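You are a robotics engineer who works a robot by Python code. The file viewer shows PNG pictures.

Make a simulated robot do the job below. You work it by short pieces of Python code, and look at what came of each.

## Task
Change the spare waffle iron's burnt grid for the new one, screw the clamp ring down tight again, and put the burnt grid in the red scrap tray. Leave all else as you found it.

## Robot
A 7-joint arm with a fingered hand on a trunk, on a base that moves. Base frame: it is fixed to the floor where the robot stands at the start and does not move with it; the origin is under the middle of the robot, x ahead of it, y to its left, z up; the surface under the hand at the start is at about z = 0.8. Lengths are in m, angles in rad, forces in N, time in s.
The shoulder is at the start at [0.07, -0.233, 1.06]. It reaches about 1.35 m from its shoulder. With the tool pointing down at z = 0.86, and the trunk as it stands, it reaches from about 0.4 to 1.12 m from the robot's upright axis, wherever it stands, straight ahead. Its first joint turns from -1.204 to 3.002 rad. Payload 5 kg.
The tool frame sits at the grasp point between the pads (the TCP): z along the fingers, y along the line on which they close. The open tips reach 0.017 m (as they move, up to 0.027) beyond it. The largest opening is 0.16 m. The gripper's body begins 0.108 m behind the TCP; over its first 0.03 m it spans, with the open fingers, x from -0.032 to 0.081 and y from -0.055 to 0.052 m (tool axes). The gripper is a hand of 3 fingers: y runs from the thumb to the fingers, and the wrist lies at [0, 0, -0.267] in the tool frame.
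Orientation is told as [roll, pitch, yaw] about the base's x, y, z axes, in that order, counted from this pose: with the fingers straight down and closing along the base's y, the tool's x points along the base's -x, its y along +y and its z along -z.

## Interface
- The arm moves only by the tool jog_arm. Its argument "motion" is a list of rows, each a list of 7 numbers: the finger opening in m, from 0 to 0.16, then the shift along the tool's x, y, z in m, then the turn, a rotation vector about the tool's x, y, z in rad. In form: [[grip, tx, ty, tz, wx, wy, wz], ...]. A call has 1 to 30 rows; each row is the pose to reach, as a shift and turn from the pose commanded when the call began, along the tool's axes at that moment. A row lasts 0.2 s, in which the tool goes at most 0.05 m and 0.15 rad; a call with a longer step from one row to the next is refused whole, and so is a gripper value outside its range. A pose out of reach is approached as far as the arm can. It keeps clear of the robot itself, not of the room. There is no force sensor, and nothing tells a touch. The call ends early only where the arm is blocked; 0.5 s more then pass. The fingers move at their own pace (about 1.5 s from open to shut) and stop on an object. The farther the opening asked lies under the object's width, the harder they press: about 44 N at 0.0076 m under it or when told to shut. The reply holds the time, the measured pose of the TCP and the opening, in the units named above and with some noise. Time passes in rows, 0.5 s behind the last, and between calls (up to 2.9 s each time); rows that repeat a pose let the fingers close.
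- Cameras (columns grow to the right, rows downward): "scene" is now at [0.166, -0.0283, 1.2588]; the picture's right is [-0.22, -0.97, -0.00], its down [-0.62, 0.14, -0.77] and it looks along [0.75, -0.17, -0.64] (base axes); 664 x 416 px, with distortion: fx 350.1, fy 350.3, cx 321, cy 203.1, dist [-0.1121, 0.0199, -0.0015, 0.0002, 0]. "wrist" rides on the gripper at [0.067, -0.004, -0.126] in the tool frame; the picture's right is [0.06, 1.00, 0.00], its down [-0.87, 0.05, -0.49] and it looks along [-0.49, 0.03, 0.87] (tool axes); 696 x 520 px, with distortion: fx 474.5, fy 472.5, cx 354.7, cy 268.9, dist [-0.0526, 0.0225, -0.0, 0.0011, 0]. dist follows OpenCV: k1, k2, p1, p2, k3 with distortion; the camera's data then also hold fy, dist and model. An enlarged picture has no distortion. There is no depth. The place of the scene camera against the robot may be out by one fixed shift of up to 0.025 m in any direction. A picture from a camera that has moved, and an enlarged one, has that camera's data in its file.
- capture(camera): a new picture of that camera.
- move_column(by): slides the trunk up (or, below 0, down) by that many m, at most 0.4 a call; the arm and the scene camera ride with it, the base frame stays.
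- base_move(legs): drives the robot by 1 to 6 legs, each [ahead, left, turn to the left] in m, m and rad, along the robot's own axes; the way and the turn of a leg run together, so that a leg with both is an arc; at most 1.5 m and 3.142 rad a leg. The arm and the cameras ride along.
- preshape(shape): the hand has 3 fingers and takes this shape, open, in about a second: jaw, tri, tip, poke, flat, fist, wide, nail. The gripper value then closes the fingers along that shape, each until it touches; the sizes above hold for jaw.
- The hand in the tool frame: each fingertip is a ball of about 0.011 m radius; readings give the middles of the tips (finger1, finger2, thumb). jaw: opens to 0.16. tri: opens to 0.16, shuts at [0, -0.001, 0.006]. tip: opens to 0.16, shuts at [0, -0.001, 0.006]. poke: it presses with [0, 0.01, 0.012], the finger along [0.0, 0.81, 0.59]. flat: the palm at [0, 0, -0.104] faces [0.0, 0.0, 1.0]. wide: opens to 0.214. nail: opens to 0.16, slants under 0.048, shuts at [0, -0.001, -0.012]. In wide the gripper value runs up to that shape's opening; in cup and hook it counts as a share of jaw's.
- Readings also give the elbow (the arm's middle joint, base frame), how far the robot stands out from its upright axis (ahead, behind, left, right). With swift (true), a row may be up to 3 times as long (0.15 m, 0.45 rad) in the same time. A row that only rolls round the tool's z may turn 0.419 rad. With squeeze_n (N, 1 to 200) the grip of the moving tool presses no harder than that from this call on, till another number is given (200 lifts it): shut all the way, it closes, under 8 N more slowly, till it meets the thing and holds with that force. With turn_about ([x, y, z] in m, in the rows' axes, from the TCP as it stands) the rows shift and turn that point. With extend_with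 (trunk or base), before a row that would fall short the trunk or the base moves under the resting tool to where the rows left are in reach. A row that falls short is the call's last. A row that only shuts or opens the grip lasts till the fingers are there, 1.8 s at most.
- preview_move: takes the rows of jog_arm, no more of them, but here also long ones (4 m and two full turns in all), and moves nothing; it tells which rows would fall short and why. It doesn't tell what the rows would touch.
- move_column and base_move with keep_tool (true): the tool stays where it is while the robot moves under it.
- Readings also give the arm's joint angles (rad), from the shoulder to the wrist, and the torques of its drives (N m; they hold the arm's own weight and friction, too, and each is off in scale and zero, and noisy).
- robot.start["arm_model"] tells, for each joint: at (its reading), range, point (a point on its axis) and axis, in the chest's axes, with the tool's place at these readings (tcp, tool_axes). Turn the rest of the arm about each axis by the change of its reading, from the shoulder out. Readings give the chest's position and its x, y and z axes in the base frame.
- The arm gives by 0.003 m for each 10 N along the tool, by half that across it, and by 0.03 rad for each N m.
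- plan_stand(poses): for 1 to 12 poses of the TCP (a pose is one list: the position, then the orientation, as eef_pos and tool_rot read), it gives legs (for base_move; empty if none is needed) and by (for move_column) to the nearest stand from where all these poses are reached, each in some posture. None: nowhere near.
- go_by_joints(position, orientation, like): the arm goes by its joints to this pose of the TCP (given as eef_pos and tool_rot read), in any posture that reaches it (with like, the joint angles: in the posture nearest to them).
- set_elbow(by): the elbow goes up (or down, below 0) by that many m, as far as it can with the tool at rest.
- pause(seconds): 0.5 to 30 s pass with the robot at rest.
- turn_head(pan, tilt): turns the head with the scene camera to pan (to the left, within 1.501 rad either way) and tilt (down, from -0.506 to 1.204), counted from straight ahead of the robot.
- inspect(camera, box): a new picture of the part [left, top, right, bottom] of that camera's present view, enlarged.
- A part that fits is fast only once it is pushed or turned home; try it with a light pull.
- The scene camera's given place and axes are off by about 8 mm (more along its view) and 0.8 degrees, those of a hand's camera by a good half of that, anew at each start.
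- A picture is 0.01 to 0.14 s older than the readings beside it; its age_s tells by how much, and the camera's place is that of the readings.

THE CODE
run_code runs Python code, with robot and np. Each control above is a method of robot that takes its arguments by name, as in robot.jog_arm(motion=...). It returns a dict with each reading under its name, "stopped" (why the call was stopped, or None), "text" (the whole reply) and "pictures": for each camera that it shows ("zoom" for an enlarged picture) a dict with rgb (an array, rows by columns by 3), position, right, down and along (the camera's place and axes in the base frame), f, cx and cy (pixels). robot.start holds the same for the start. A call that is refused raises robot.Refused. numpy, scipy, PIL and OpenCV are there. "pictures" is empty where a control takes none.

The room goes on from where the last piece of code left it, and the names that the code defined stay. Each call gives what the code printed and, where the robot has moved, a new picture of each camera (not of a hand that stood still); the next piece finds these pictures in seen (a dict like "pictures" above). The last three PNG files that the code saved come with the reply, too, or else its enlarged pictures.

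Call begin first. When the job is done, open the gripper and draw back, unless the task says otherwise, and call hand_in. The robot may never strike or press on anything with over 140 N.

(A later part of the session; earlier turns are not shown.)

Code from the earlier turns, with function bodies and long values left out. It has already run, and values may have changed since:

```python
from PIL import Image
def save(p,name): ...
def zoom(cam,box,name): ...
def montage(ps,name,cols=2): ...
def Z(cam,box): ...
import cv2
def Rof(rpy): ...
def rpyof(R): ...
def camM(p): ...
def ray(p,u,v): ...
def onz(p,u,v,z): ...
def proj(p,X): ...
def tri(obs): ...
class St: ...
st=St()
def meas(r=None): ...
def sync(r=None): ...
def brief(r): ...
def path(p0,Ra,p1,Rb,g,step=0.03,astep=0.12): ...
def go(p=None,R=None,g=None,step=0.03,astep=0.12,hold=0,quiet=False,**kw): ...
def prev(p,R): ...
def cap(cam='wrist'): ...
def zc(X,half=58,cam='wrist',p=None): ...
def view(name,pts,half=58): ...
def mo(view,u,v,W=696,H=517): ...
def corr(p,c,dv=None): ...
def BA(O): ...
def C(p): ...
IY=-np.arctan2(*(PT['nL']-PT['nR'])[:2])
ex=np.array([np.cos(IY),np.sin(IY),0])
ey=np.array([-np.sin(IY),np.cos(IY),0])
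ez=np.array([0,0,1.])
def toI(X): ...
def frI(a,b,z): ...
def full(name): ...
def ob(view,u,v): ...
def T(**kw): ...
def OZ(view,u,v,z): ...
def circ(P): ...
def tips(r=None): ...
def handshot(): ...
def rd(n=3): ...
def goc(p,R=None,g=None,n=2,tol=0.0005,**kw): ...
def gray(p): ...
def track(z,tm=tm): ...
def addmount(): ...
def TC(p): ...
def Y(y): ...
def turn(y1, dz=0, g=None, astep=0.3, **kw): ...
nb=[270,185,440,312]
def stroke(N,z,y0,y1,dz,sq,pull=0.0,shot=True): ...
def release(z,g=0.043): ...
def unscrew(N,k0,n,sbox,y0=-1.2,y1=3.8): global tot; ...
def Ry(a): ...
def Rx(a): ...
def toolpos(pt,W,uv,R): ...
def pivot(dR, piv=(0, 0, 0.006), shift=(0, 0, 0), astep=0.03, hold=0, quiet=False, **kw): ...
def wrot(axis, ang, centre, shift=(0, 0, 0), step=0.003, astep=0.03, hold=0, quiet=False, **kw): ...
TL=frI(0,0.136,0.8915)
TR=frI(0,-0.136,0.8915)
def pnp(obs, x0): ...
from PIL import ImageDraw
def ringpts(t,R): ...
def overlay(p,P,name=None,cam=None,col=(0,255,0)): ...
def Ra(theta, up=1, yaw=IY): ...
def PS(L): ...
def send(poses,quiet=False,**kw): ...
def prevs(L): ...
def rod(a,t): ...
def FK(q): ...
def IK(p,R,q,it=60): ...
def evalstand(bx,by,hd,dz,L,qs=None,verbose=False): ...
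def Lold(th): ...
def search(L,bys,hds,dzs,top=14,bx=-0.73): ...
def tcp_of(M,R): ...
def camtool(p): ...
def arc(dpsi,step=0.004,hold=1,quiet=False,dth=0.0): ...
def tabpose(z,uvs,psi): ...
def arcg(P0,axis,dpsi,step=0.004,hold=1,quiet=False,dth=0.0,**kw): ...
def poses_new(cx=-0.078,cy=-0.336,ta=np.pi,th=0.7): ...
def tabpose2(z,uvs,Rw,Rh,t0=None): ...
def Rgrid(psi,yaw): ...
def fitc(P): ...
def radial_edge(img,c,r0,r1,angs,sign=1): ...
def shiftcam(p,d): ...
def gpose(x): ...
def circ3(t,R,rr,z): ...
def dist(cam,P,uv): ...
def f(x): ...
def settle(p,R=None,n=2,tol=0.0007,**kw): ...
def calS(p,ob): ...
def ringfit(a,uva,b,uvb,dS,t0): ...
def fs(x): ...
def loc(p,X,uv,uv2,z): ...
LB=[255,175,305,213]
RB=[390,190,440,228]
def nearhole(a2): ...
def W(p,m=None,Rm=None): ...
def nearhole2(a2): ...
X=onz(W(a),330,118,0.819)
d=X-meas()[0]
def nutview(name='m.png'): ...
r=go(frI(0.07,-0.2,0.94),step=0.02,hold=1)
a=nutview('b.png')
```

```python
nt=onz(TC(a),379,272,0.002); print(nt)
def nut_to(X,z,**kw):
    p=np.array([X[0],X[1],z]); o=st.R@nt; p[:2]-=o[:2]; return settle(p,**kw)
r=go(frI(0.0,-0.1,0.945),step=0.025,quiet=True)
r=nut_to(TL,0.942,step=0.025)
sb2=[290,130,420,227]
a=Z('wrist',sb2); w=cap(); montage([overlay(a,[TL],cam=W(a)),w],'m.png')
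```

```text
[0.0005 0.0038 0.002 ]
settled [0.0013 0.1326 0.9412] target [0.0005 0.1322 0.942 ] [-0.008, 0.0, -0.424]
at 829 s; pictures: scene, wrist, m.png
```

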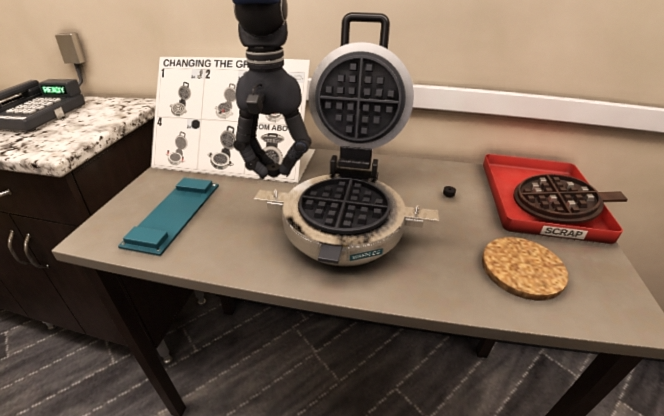

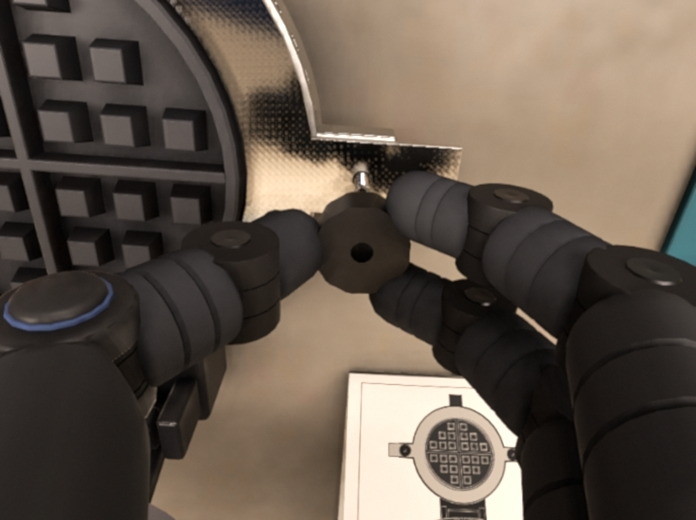

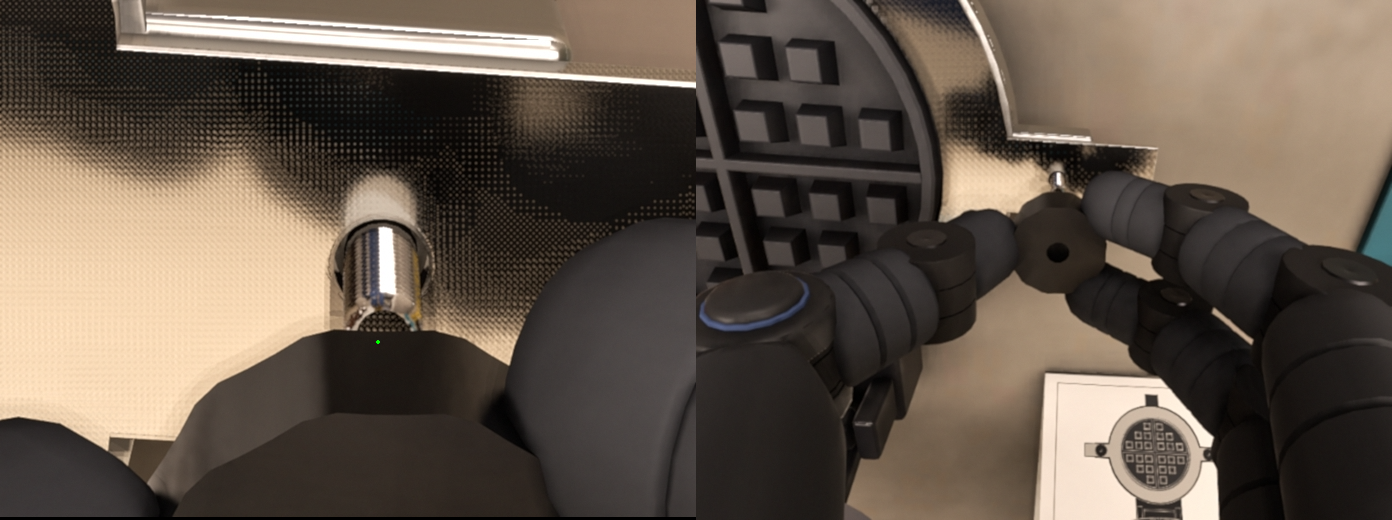

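```python
m,Rm_=meas(); S=onz(W(a),382,334,0.8915); Nw=m+Rm_@nt+ (Rm_[:,2]*0.0187); print(toI(S),toI(Nw))
d=S-Nw; d[2]=0
ef=onz(W(a),382,67,0.8755); print('ear front',toI(ef)); efo=toI(S)[0]-toI(ef)[0]
r=go(st.p+d+[0,0,0.9155-m[2]],step=0.005,hold=3); m,Rm_=meas(); print(toI(m+Rm_@(nt+[0,0,0.0187])))
a=Z('wrist',sb2); b=Z('scene',LB); montage([a,b],'m.png')
```

```text
[-0.0007  0.1363  0.8915] [0.0008 0.1362 0.9205]
ear front [-0.0162  0.1353  0.8755]
t 830.5 pos [0.7402 0.156  0.9139] rot [-0.008  0.    -0.424] open 0.015 stop None err [ 0.4  3.4 -0.4] q [ 2.171  0.14  -2.021  1.611 -1.199  0.576  1.656]
[-0.      0.1361  0.8932]
at 831 s; pictures: scene, wrist, m.png
```

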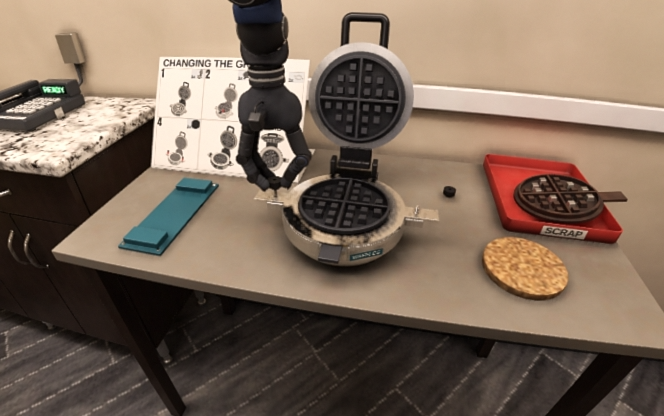

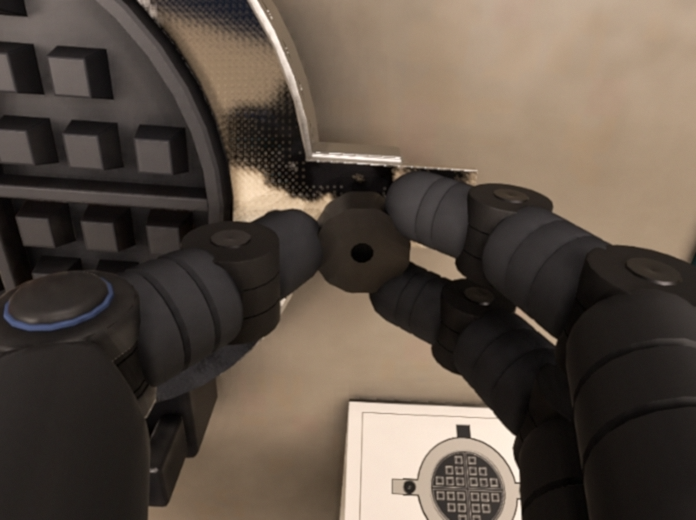

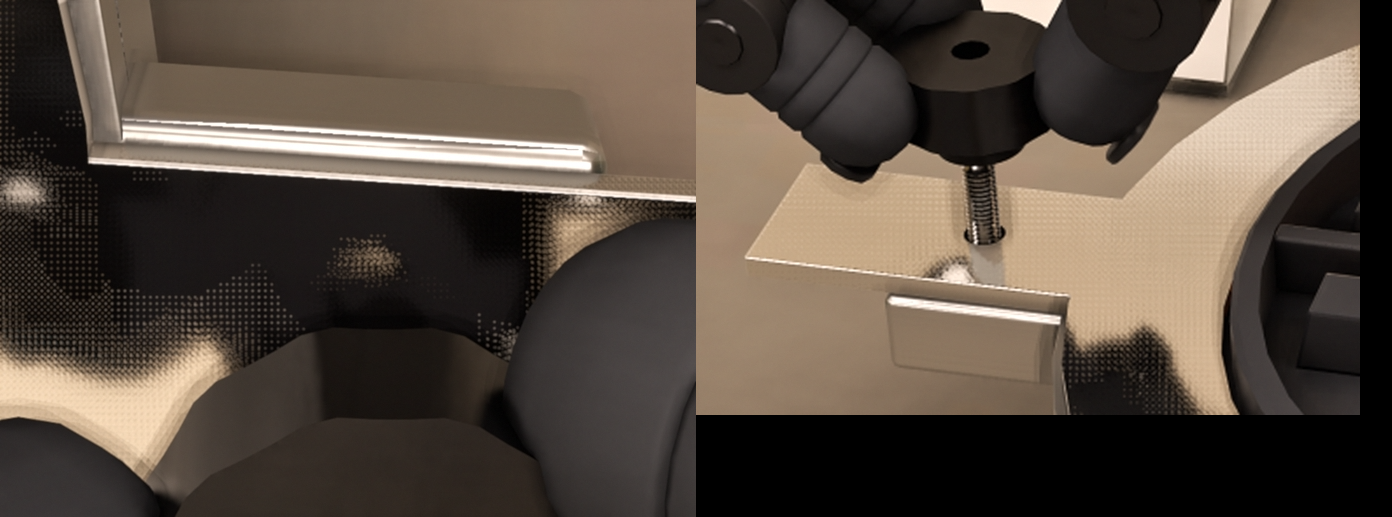

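```python
m,Rm_=meas(); sx=toI(onz(W(a),382,181,0.8755))[0]+efo; nx=toI(m+Rm_@(nt+[0,0,0.0187]))[0]; print(sx,nx)
dx=float(np.clip(sx-nx,-0.0015,0.0015))
r=go(st.p+dx*ex,hold=1,quiet=True)
r=go(st.p-0.007*ez,step=0.0015,hold=2); a1=Z('wrist',nb); b1=Z('scene',LB)
r=go(st.p-0.005*ez,step=0.0015,hold=2); a=Z('wrist',nb); b=Z('scene',LB); montage([a1,b1,a,b],'m.png'); print(tips())
```

```text
-0.0008090420662991808 -1.702510834708765e-05
t 832.6 pos [0.7408 0.1572 0.9081] rot [-0.004 -0.001 -0.424] open 0.0149 stop None err [1.7 4.3 0.8] q [ 2.164  0.14  -2.021  1.614 -1.196  0.567  1.662]
t 834.1 pos [0.7387 0.1573 0.9036] rot [-0.004 -0.003 -0.426] open 0.0145 stop None err [-0.4  4.4  1.3] q [ 2.164  0.138 -2.032  1.62  -1.182  0.564  1.67 ]
[[ 0.0155  0.0175  0.0059]
 [-0.0148  0.0163  0.0055]
 [ 0.0003 -0.0205  0.0048]]
at 834 s; pictures: scene, wrist, m.png
```

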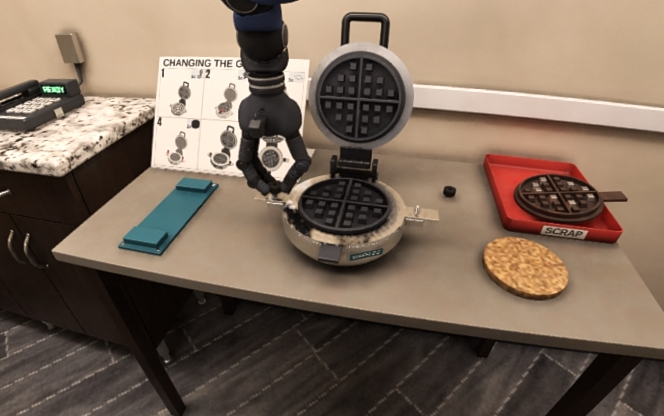

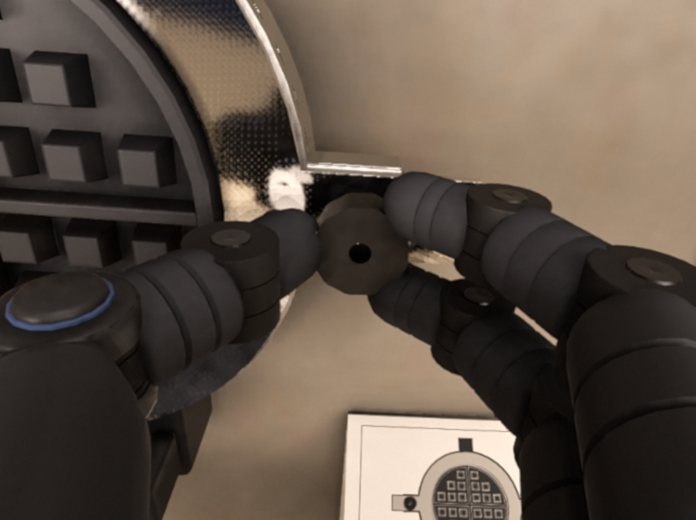

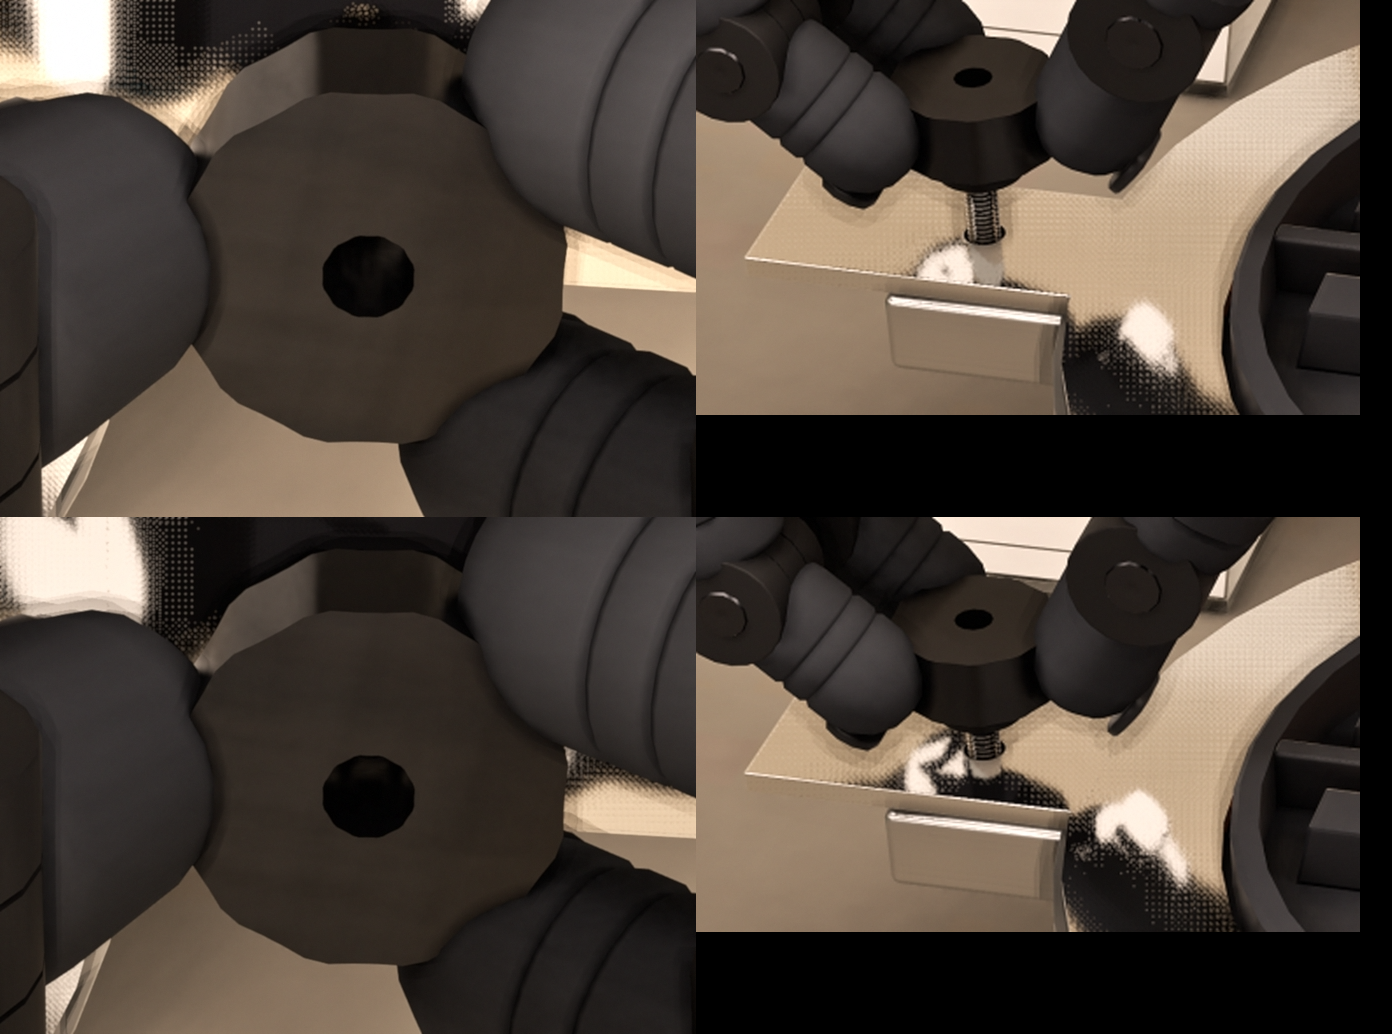

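```python
r=go(st.p-0.002*ez,step=0.001,hold=1,quiet=True)
r=go(g=0.043,hold=1); b1=Z('scene',LB)
r=settle(frI(-0.0005,0.1363,0.912),step=0.005)
a1=nutview('a.png')
st.yaw=float(rpyof(st.R)[2]); print(st.yaw, r["joints allow a turn about the tool's z of"])
r=turn(3.8,astep=0.35); brief(r); print(toI(meas()[0]))
a=nutview('b.png'); montage([np.array(Image.open('a.png')),np.array(Image.open('b.png')),b1],'m.png')
```

```text
t 836.5 pos [0.7381 0.156  0.9004] rot [-0.007  0.    -0.424] open 0.0437 stop None err [-1.   3.1  0.1] q [ 2.161  0.138 -2.032  1.62  -1.182  0.562  1.669]
settled [-0.0003  0.1366  0.9129] target [-0.0005  0.1363  0.912 ] [-0.007, 0.0, -0.424]
-0.42670056680231616 [1.396, -4.887]
t 842.5 pos [0.7411 0.1614 0.9115] rot [ 0.002 -0.002 -2.482] open 0.0434 stop None err [0.7 4.2 0.4] q [ 2.489 -0.11  -2.564  1.689 -0.387  0.798 -2.194]
[-0.0009  0.1378  0.9115]
at 842 s; pictures: scene, wrist, a.png, b.png, m.png
```

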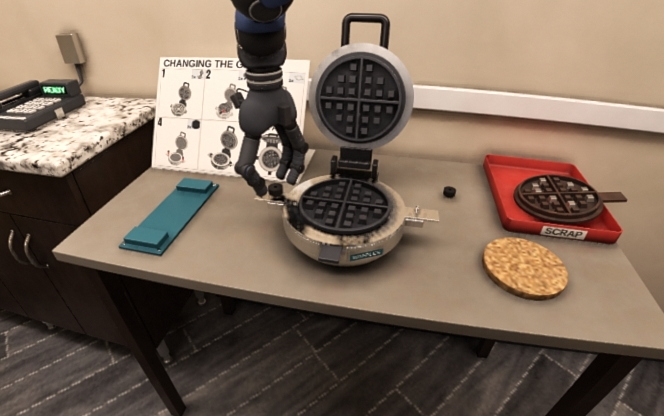

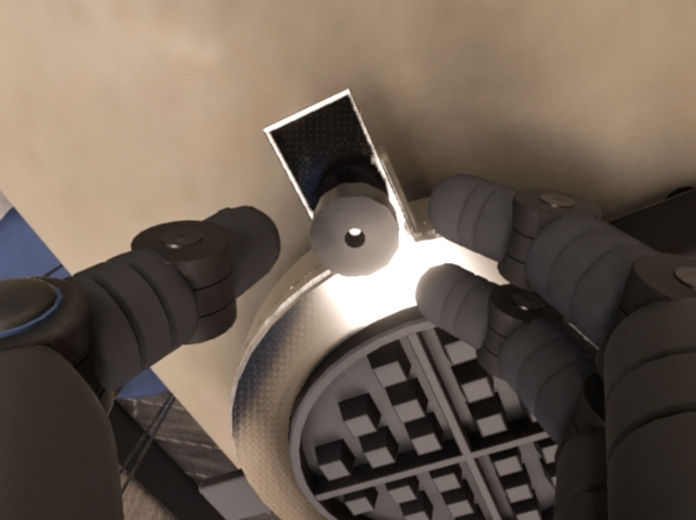

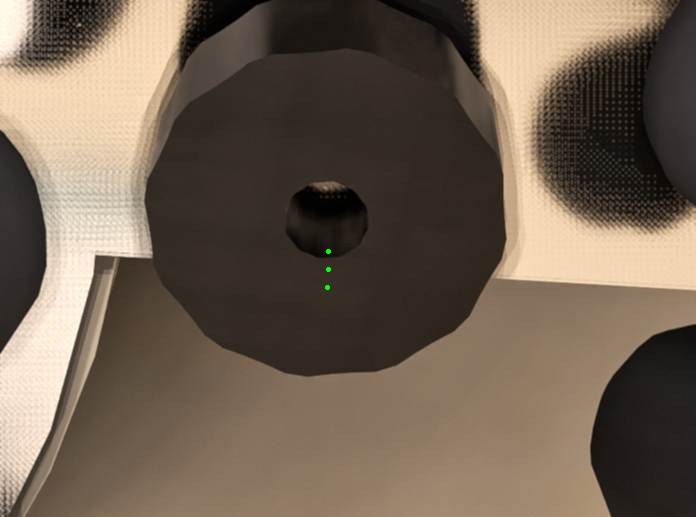

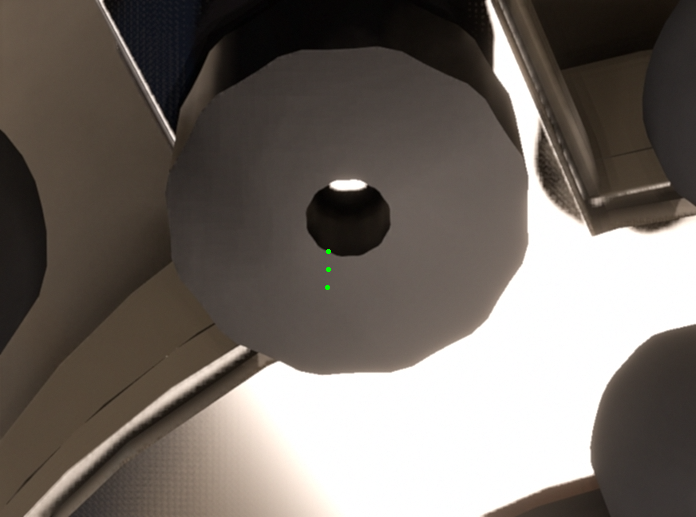

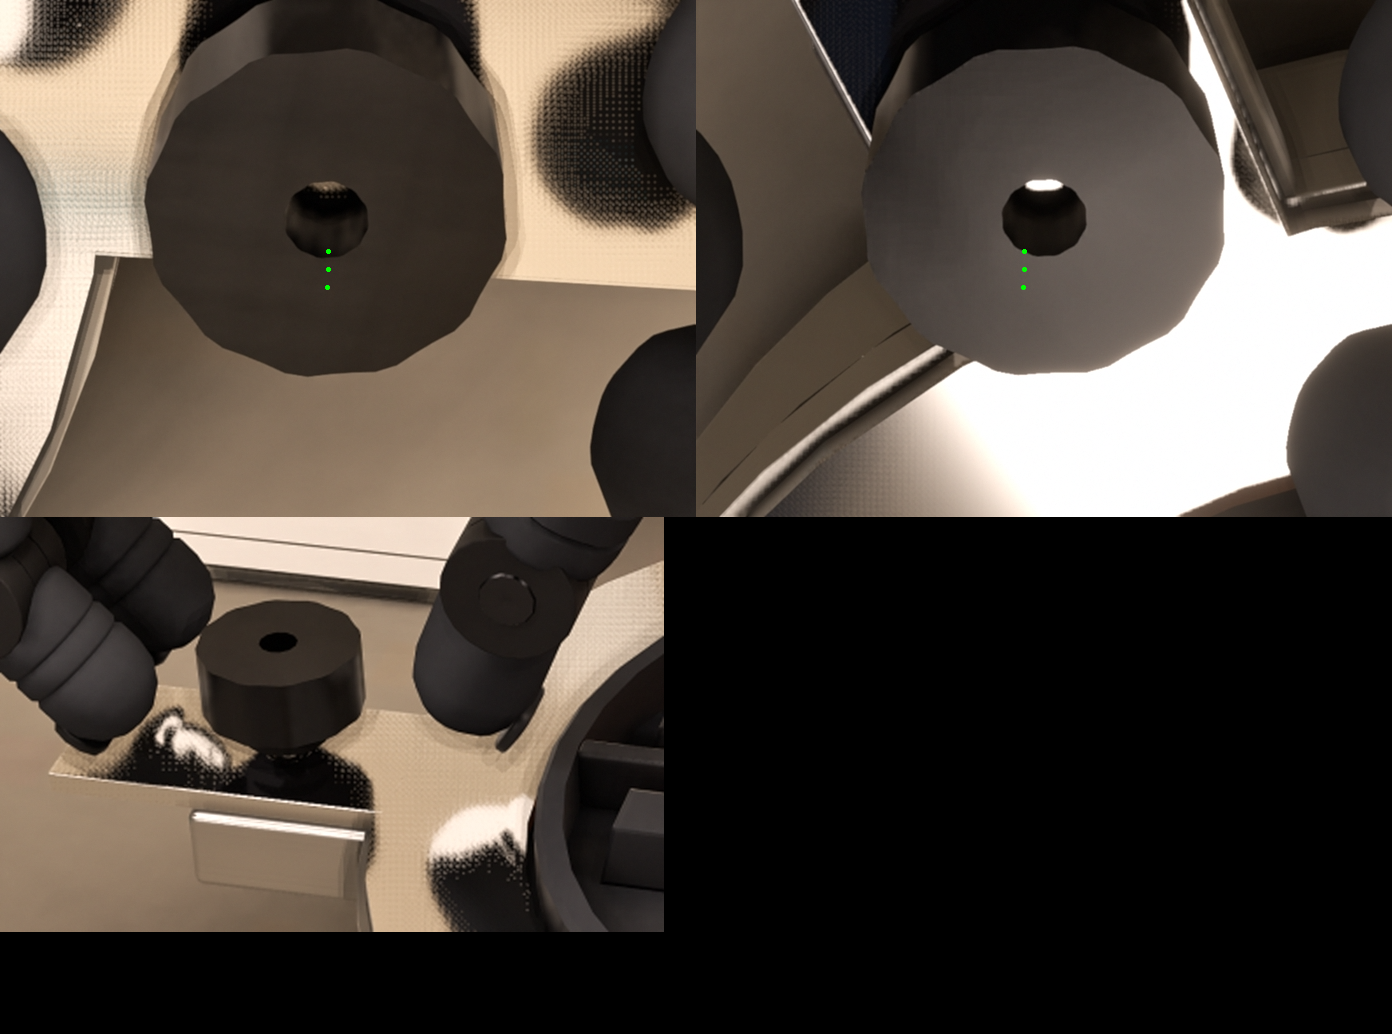

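```python
NLc=st.p[:2]+0.0008*np.array([0.61,-0.79]); zl=0.900
L=[]; nutpix=[]
for k in range(2):
    a,b=stroke(NLc,zl-0.0008*k,3.8,-1.2,-0.0015,20)
    r=go(g=0.043,quiet=True); s_=Z('scene',LB); release(0.906)
    L+=[a,b,s_]
montage(L,'m.png',cols=3)
```

```text
t 849.7 pos [0.7402 0.1604 0.8989] rot [-0.002  0.001 -1.203] open 0.0176 stop None err [-0.7  3.9  0.4] q [ 2.121  0.15  -1.976  1.609 -1.237  0.529  2.428]
    [53.0, 7.74, 11.45, -11.52, -1.67, -0.25, -0.19] [ 0.0146  0.0142  0.0058 -0.0147  0.0164  0.0063 -0.0001 -0.0222  0.004 ]
t 863.2 pos [0.7433 0.1592 0.898 ] rot [ 0.003 -0.002 -1.203] open 0.0179 stop None err [2.4 2.7 0.3] q [ 2.119  0.152 -1.97   1.609 -1.243  0.518  2.429]
    [50.26, 3.5, 11.93, -6.07, -1.12, 1.24, -0.38] [ 0.0155  0.0147  0.0062 -0.0158  0.0121  0.0062  0.0001 -0.0242  0.0041]
at 865 s; pictures: scene, wrist
```

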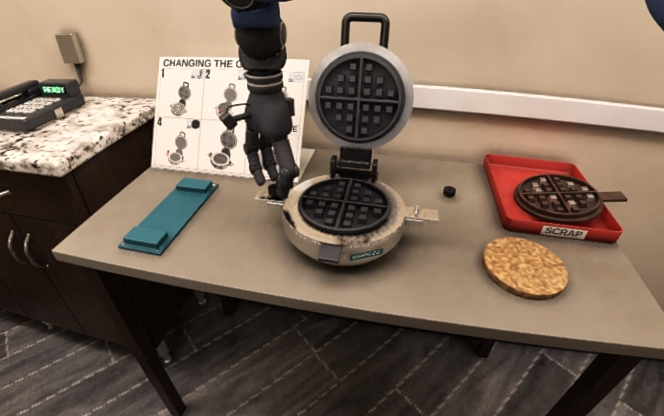

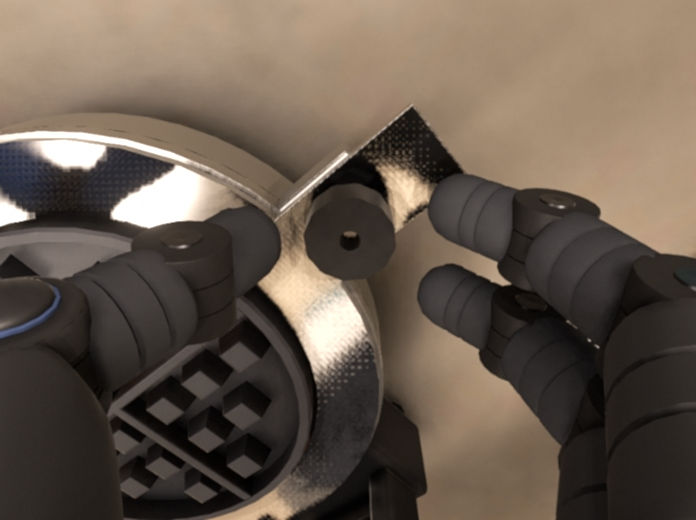

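```python
def small(L,name,cols=3,sc=0.6):
    ims=[cv2.resize(p['rgb'] if isinstance(p,dict) else p,None,fx=sc,fy=sc,interpolation=cv2.INTER_AREA) for p in L]; montage(ims,name,cols)
small(L,'m2.png')
```

```text
at 865 s; pictures: m2.png
```

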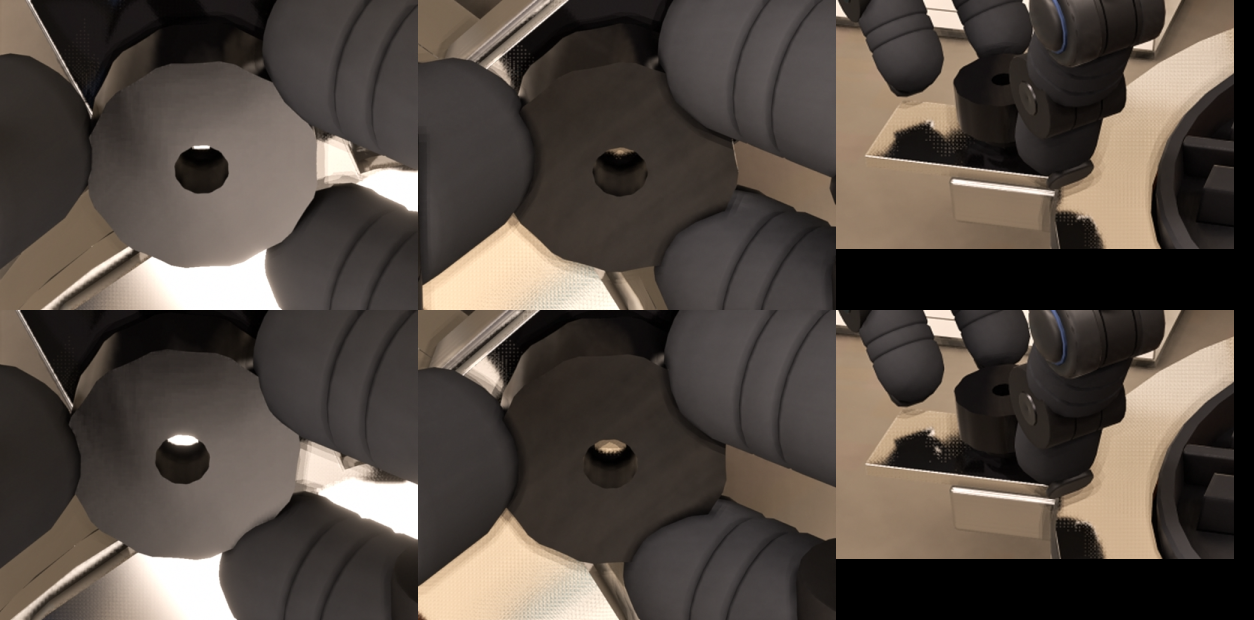

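```python
def stroke2(S,z,y0,y1,dz,sq,parts=2,box=LB,zr=0.906,astep=0.25):
    turn(y0,astep=0.35)
    p=np.array([S[0],S[1],z]); r=go(st.p+(p-meas()[0]),hold=1,quiet=True)
    e=p-meas()[0]
    if np.linalg.norm(e)>0.0012: r=go(st.p+0.7*e,hold=1,quiet=True)
    r=go(g=0.0,squeeze_n=sq,quiet=True); a=Z('wrist',nb); tq=[r['joint torques'][6]]
    for k in range(1,parts+1):
        r=turn(y0+(y1-y0)*k/parts,astep=astep,dz=dz/parts); tq.append(r['joint torques'][6])
    print('t',r['time'],toI(meas()[0]),'yaw',r['tool_rot'][2],'open',r['opening'],'tq7',tq,r['joint torques'][4:6])
    b=Z('wrist',nb)
    go(g=0.043,quiet=True); go([st.p[0],st.p[1],zr],quiet=True); s_=Z('scene',box)
    return [a,b,s_]
SLm=frI(-0.0005,0.1363,0)
L=[]
for k in range(2,5): L+=stroke2(SLm,0.9003-0.0008*k,3.8,-1.2,-0.001,20)
small(L,'m2.png')
```

```text
t 876.6 [-0.0017  0.137   0.8965] yaw -1.207 open 0.0193 tq7 [-0.21, -0.21, -0.04] [0.28, -0.2]
t 891.1 [0.0004 0.1373 0.8958] yaw -1.208 open 0.0163 tq7 [0.02, -0.4, -0.16] [0.25, 0.92]
t 904.6 [-0.0005  0.136   0.8968] yaw -1.206 open 0.0188 tq7 [-0.29, -0.44, -0.31] [-1.57, -1.28]
at 907 s; pictures: scene, wrist, m2.png
```

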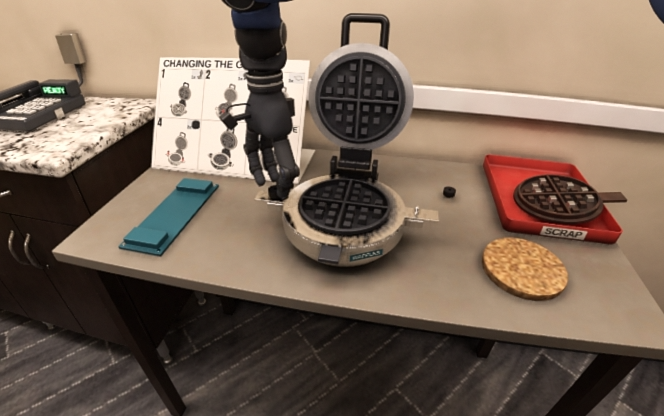

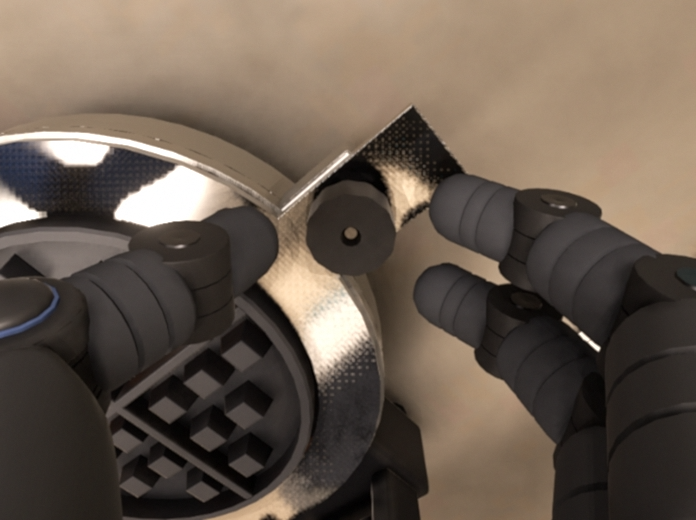

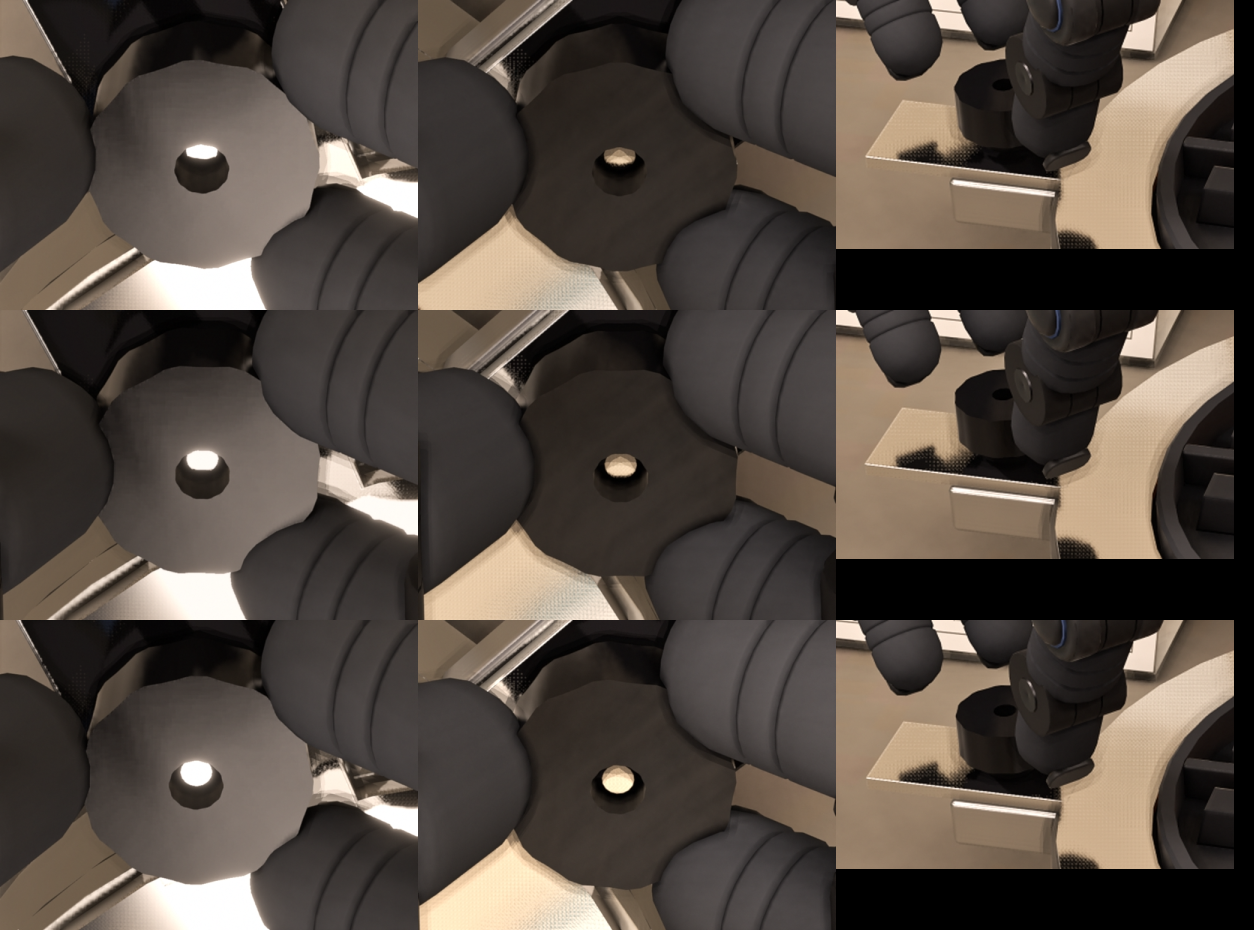

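```python
def tighten(S,z,y0,y1,sq,dy=0.5,box=LB,zr=0.906,stop=None,dzr=-0.00016):
    turn(y0,astep=0.35)
    p=np.array([S[0],S[1],z]); r=go(st.p+(p-meas()[0]),hold=1,quiet=True)
    e=p-meas()[0]
    if np.linalg.norm(e)>0.0012: r=go(st.p+0.7*e,hold=1,quiet=True)
    r=go(g=0.0,squeeze_n=sq,quiet=True); ims=[Z('wrist',nb)]; print('start',toI(meas()[0]),r['opening'],r['joint torques'][6])
    y=y0
    while y>y1+1e-6:
        y2=max(y1,y-dy); r=turn(y2,astep=0.125,dz=dzr*(y-y2)); y=y2
        lag=(r['tool_rot'][2]-y+np.pi)%(2*np.pi)-np.pi
        print(round(y,2),'lag',round(lag,3),'tq',r['joint torques'][6],'open',r['opening'],tips()[:,:2].ravel()); ims.append(Z('wrist',nb))
        if stop and abs(r['joint torques'][6])>stop: break
    go(g=0.043,quiet=True); go([st.p[0],st.p[1],zr],quiet=True); ims.append(Z('scene',box))
    return ims
L=tighten(SLm,0.8962,3.3,-1.2,20,dy=0.75)
small(L,'m2.png',cols=4,sc=0.48)
```

```text
start [-0.0023  0.1369  0.8958] 0.0181 -0.1
2.55 lag 0.003 tq -0.01 open 0.0173 [ 0.0147  0.0168 -0.0158  0.0153  0.0006 -0.0212]
1.8 lag -0.001 tq -0.15 open 0.0173 [ 0.0147  0.0168 -0.0158  0.0153  0.0006 -0.0212]
1.05 lag -0.002 tq 0.17 open 0.0175 [ 0.0147  0.0168 -0.0158  0.0153  0.0006 -0.0212]
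0.3 lag 0.007 tq 0.27 open 0.0175 [ 0.0147  0.0168 -0.0145  0.0158  0.0001 -0.0214]
-0.45 lag 0.016 tq 0.5 open 0.0168 [ 0.0147  0.0168 -0.0147  0.0168  0.0001 -0.0214]
-1.2 lag 0.006 tq 0.13 open 0.0159 [ 0.015   0.0148 -0.015   0.0174  0.0001 -0.0214]
at 926 s; pictures: scene, wrist, m2.png
```

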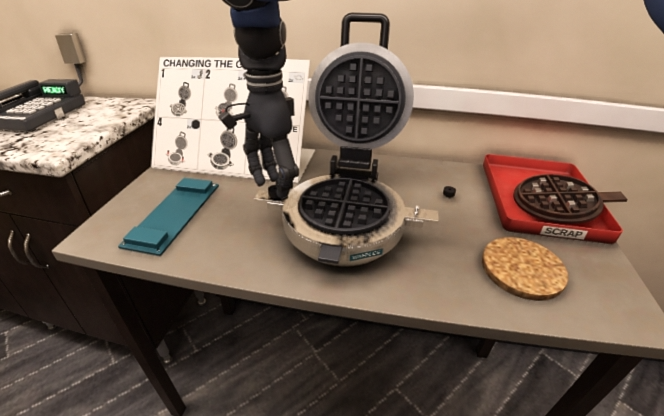

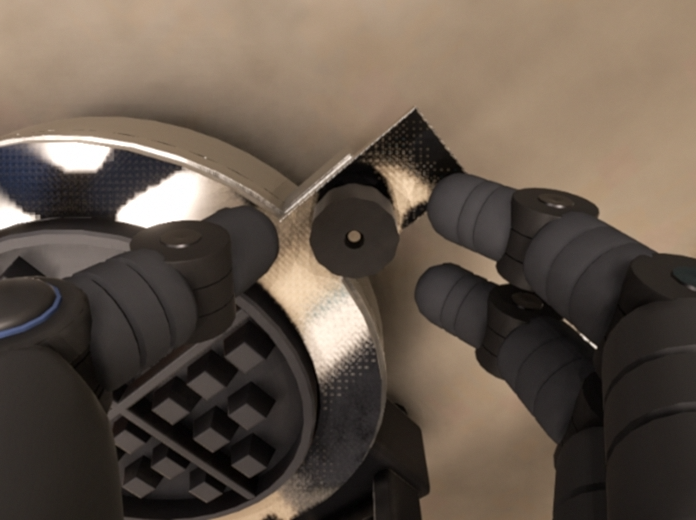

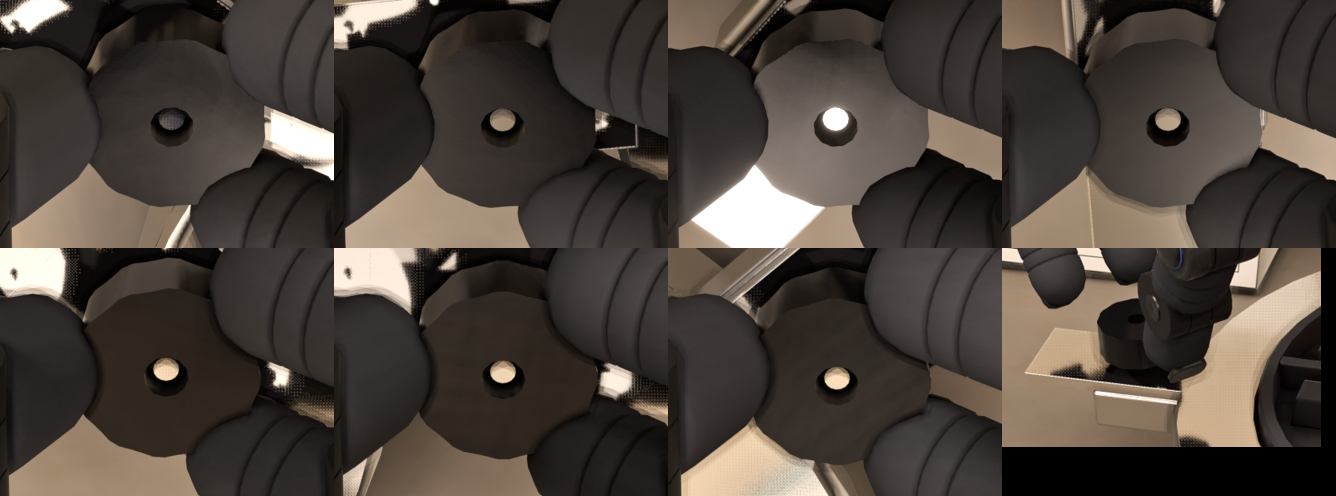

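```python
go(st.p+0.04*ez,step=0.015,quiet=True); turn(IY,astep=0.3)
r=go(frI(0.0,-0.16,0.95),step=0.03,quiet=True)
r=go(frI(0.19,-0.228,0.93),step=0.03,quiet=True)
r=settle(frI(0.189,-0.2245,0.85),step=0.015)
a=Z('wrist',nb); save(a,'m.png')
```

```text
settled [ 0.1891 -0.2241  0.8502] target [ 0.189  -0.2245  0.85  ] [-0.002, 0.0, -0.428]
at 936 s; pictures: scene, wrist, m.png
```

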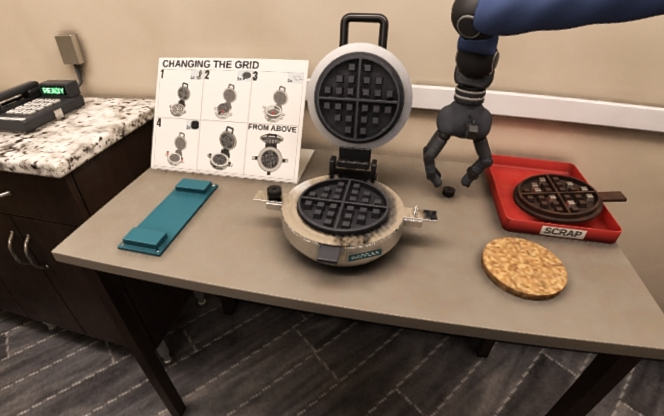

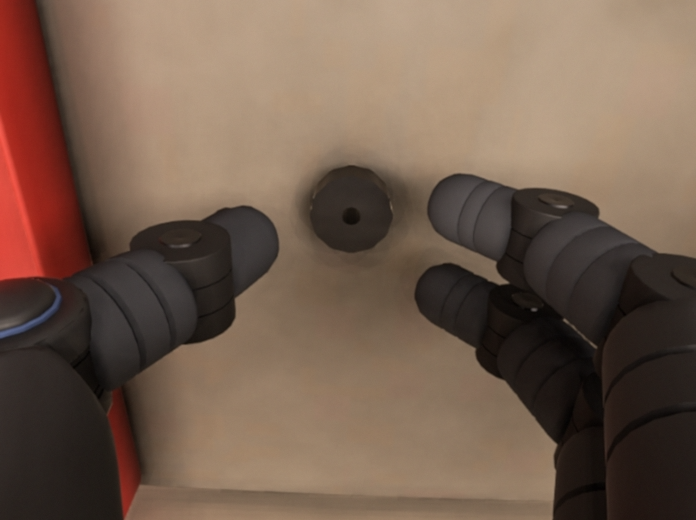

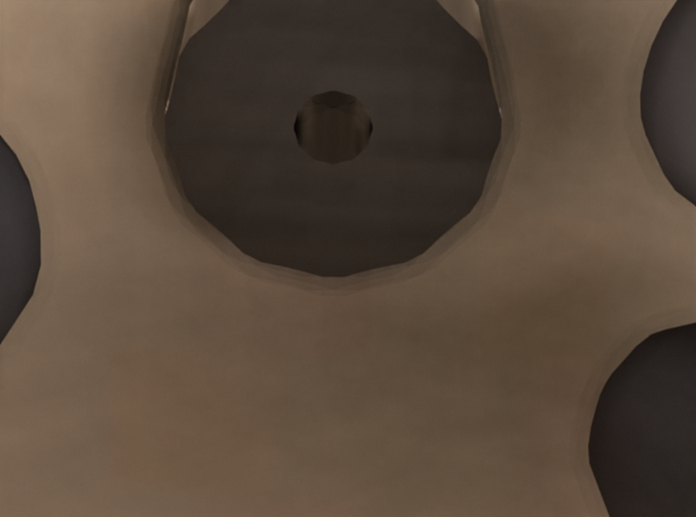

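```python
X=onz(W(a),333,127,0.819); print(toI(X))
d=X-meas()[0]-0.002*ey; d[2]=0
r=go(st.p+d+[0,0,0.8207-meas()[0][2]],step=0.006,hold=3); print(toI(meas()[0]))
a0=Z('wrist',nb)
r=go(g=0.0,squeeze_n=8); r=go(g=0.0,squeeze_n=20,hold=1); print(tips()); zg=meas()[0][2]
r=go(st.p+0.03*ez,step=0.008,hold=1,quiet=True)
r=go(frI(0.10,-0.21,0.95),step=0.02,quiet=True)
r=nut_to(TR,0.947,step=0.02)
a1=Z('wrist',nb); a=Z('wrist',sb2); montage([a0,a1,a],'m.png'); print(zg)
```

```text
[ 0.1895 -0.2239  0.819 ]
t 937.8 pos [ 0.7642 -0.2482  0.821 ] rot [-0.002  0.    -0.428] open 0.0432 stop None err [-0.1  3.9  2.3] q [ 2.105  0.562 -2.279  1.517 -1.194  0.457  1.1  ]
[ 0.1896 -0.2256  0.821 ]
t 939.3 pos [ 0.7643 -0.2484  0.8206] rot [-0.002  0.    -0.428] open 0.0184 stop None err [-0.   3.7  1.9] q [ 2.105  0.562 -2.279  1.517 -1.194  0.457  1.1  ]
t 940.0 pos [ 0.7643 -0.2483  0.8207] rot [-0.002  0.    -0.428] open 0.0173 stop None err [-0.   3.8  2. ] q [ 2.105  0.562 -2.279  1.517 -1.194  0.457  1.1  ]
[[ 0.0146  0.0188  0.0065]
 [-0.0151  0.0179  0.0062]
 [ 0.0004 -0.0203  0.0038]]
settled [ 0.0005 -0.1396  0.946 ] target [ 0.0005 -0.1398  0.947 ] [-0.002, 0.0, -0.428]
0.8207
at 947 s; pictures: scene, wrist, m.png
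```

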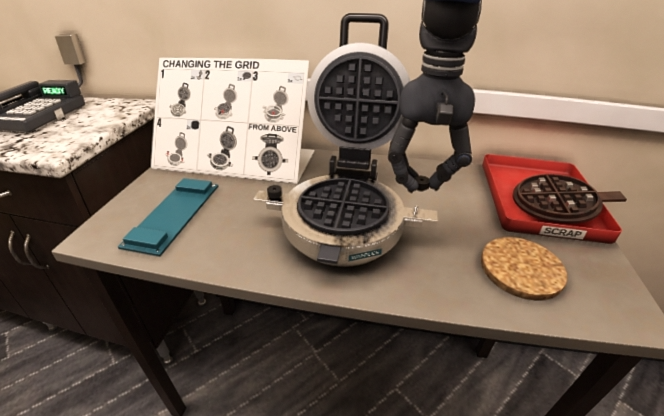

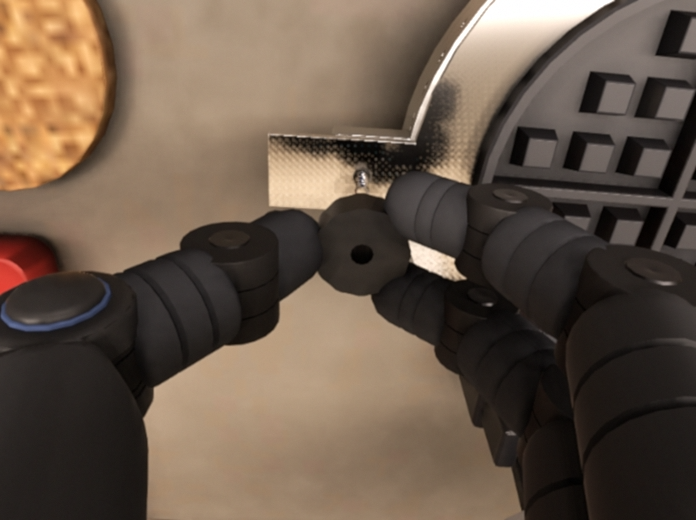

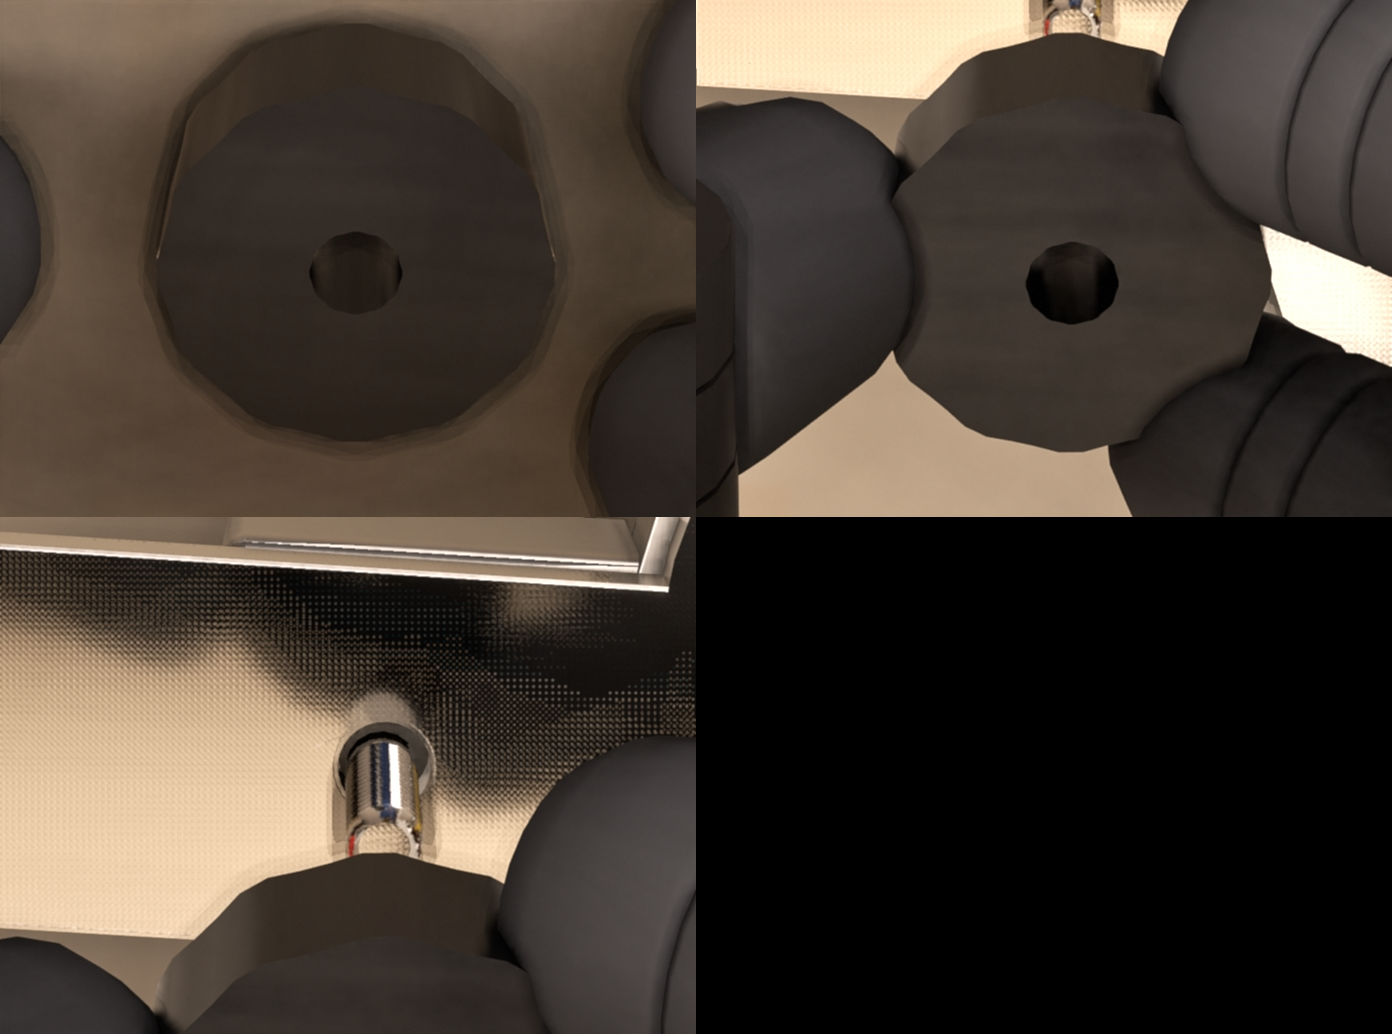

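```python
nt=onz(TC(a1),376,283,0.002); print(nt)
m,Rm_=meas(); S=onz(W(a),383,848-517,0.8915); Nw=m+Rm_@(nt+[0,0,0.0187]); print(toI(S),toI(Nw)); SRm=S.copy()
d=S-Nw; d[2]=0
ef=onz(W(a),383,572-517,0.8755); efo=toI(S)[0]-toI(ef)[0]; print(efo)
r=go(st.p+d+[0,0,0.9150-m[2]],step=0.005,hold=3); m,Rm_=meas(); print(toI(m+Rm_@(nt+[0,0,0.0187])))
a=Z('wrist',sb2); b=Z('scene',RB); montage([a,b],'m.png')
```

```text
[-0.0004  0.0036  0.002 ]
[ 0.0001 -0.1354  0.8915] [ 0.0009 -0.136   0.9253]
0.016745240100005825
t 948.8 pos [ 0.6261 -0.0908  0.9181] rot [-0.002  0.    -0.428] open 0.0172 stop None err [-0.4  3.3  2.3] q [ 2.307  0.574 -2.155  1.957 -1.215  0.499  1.508]
[-0.0008 -0.1358  0.8974]
at 949 s; pictures: scene, wrist, m.png
```

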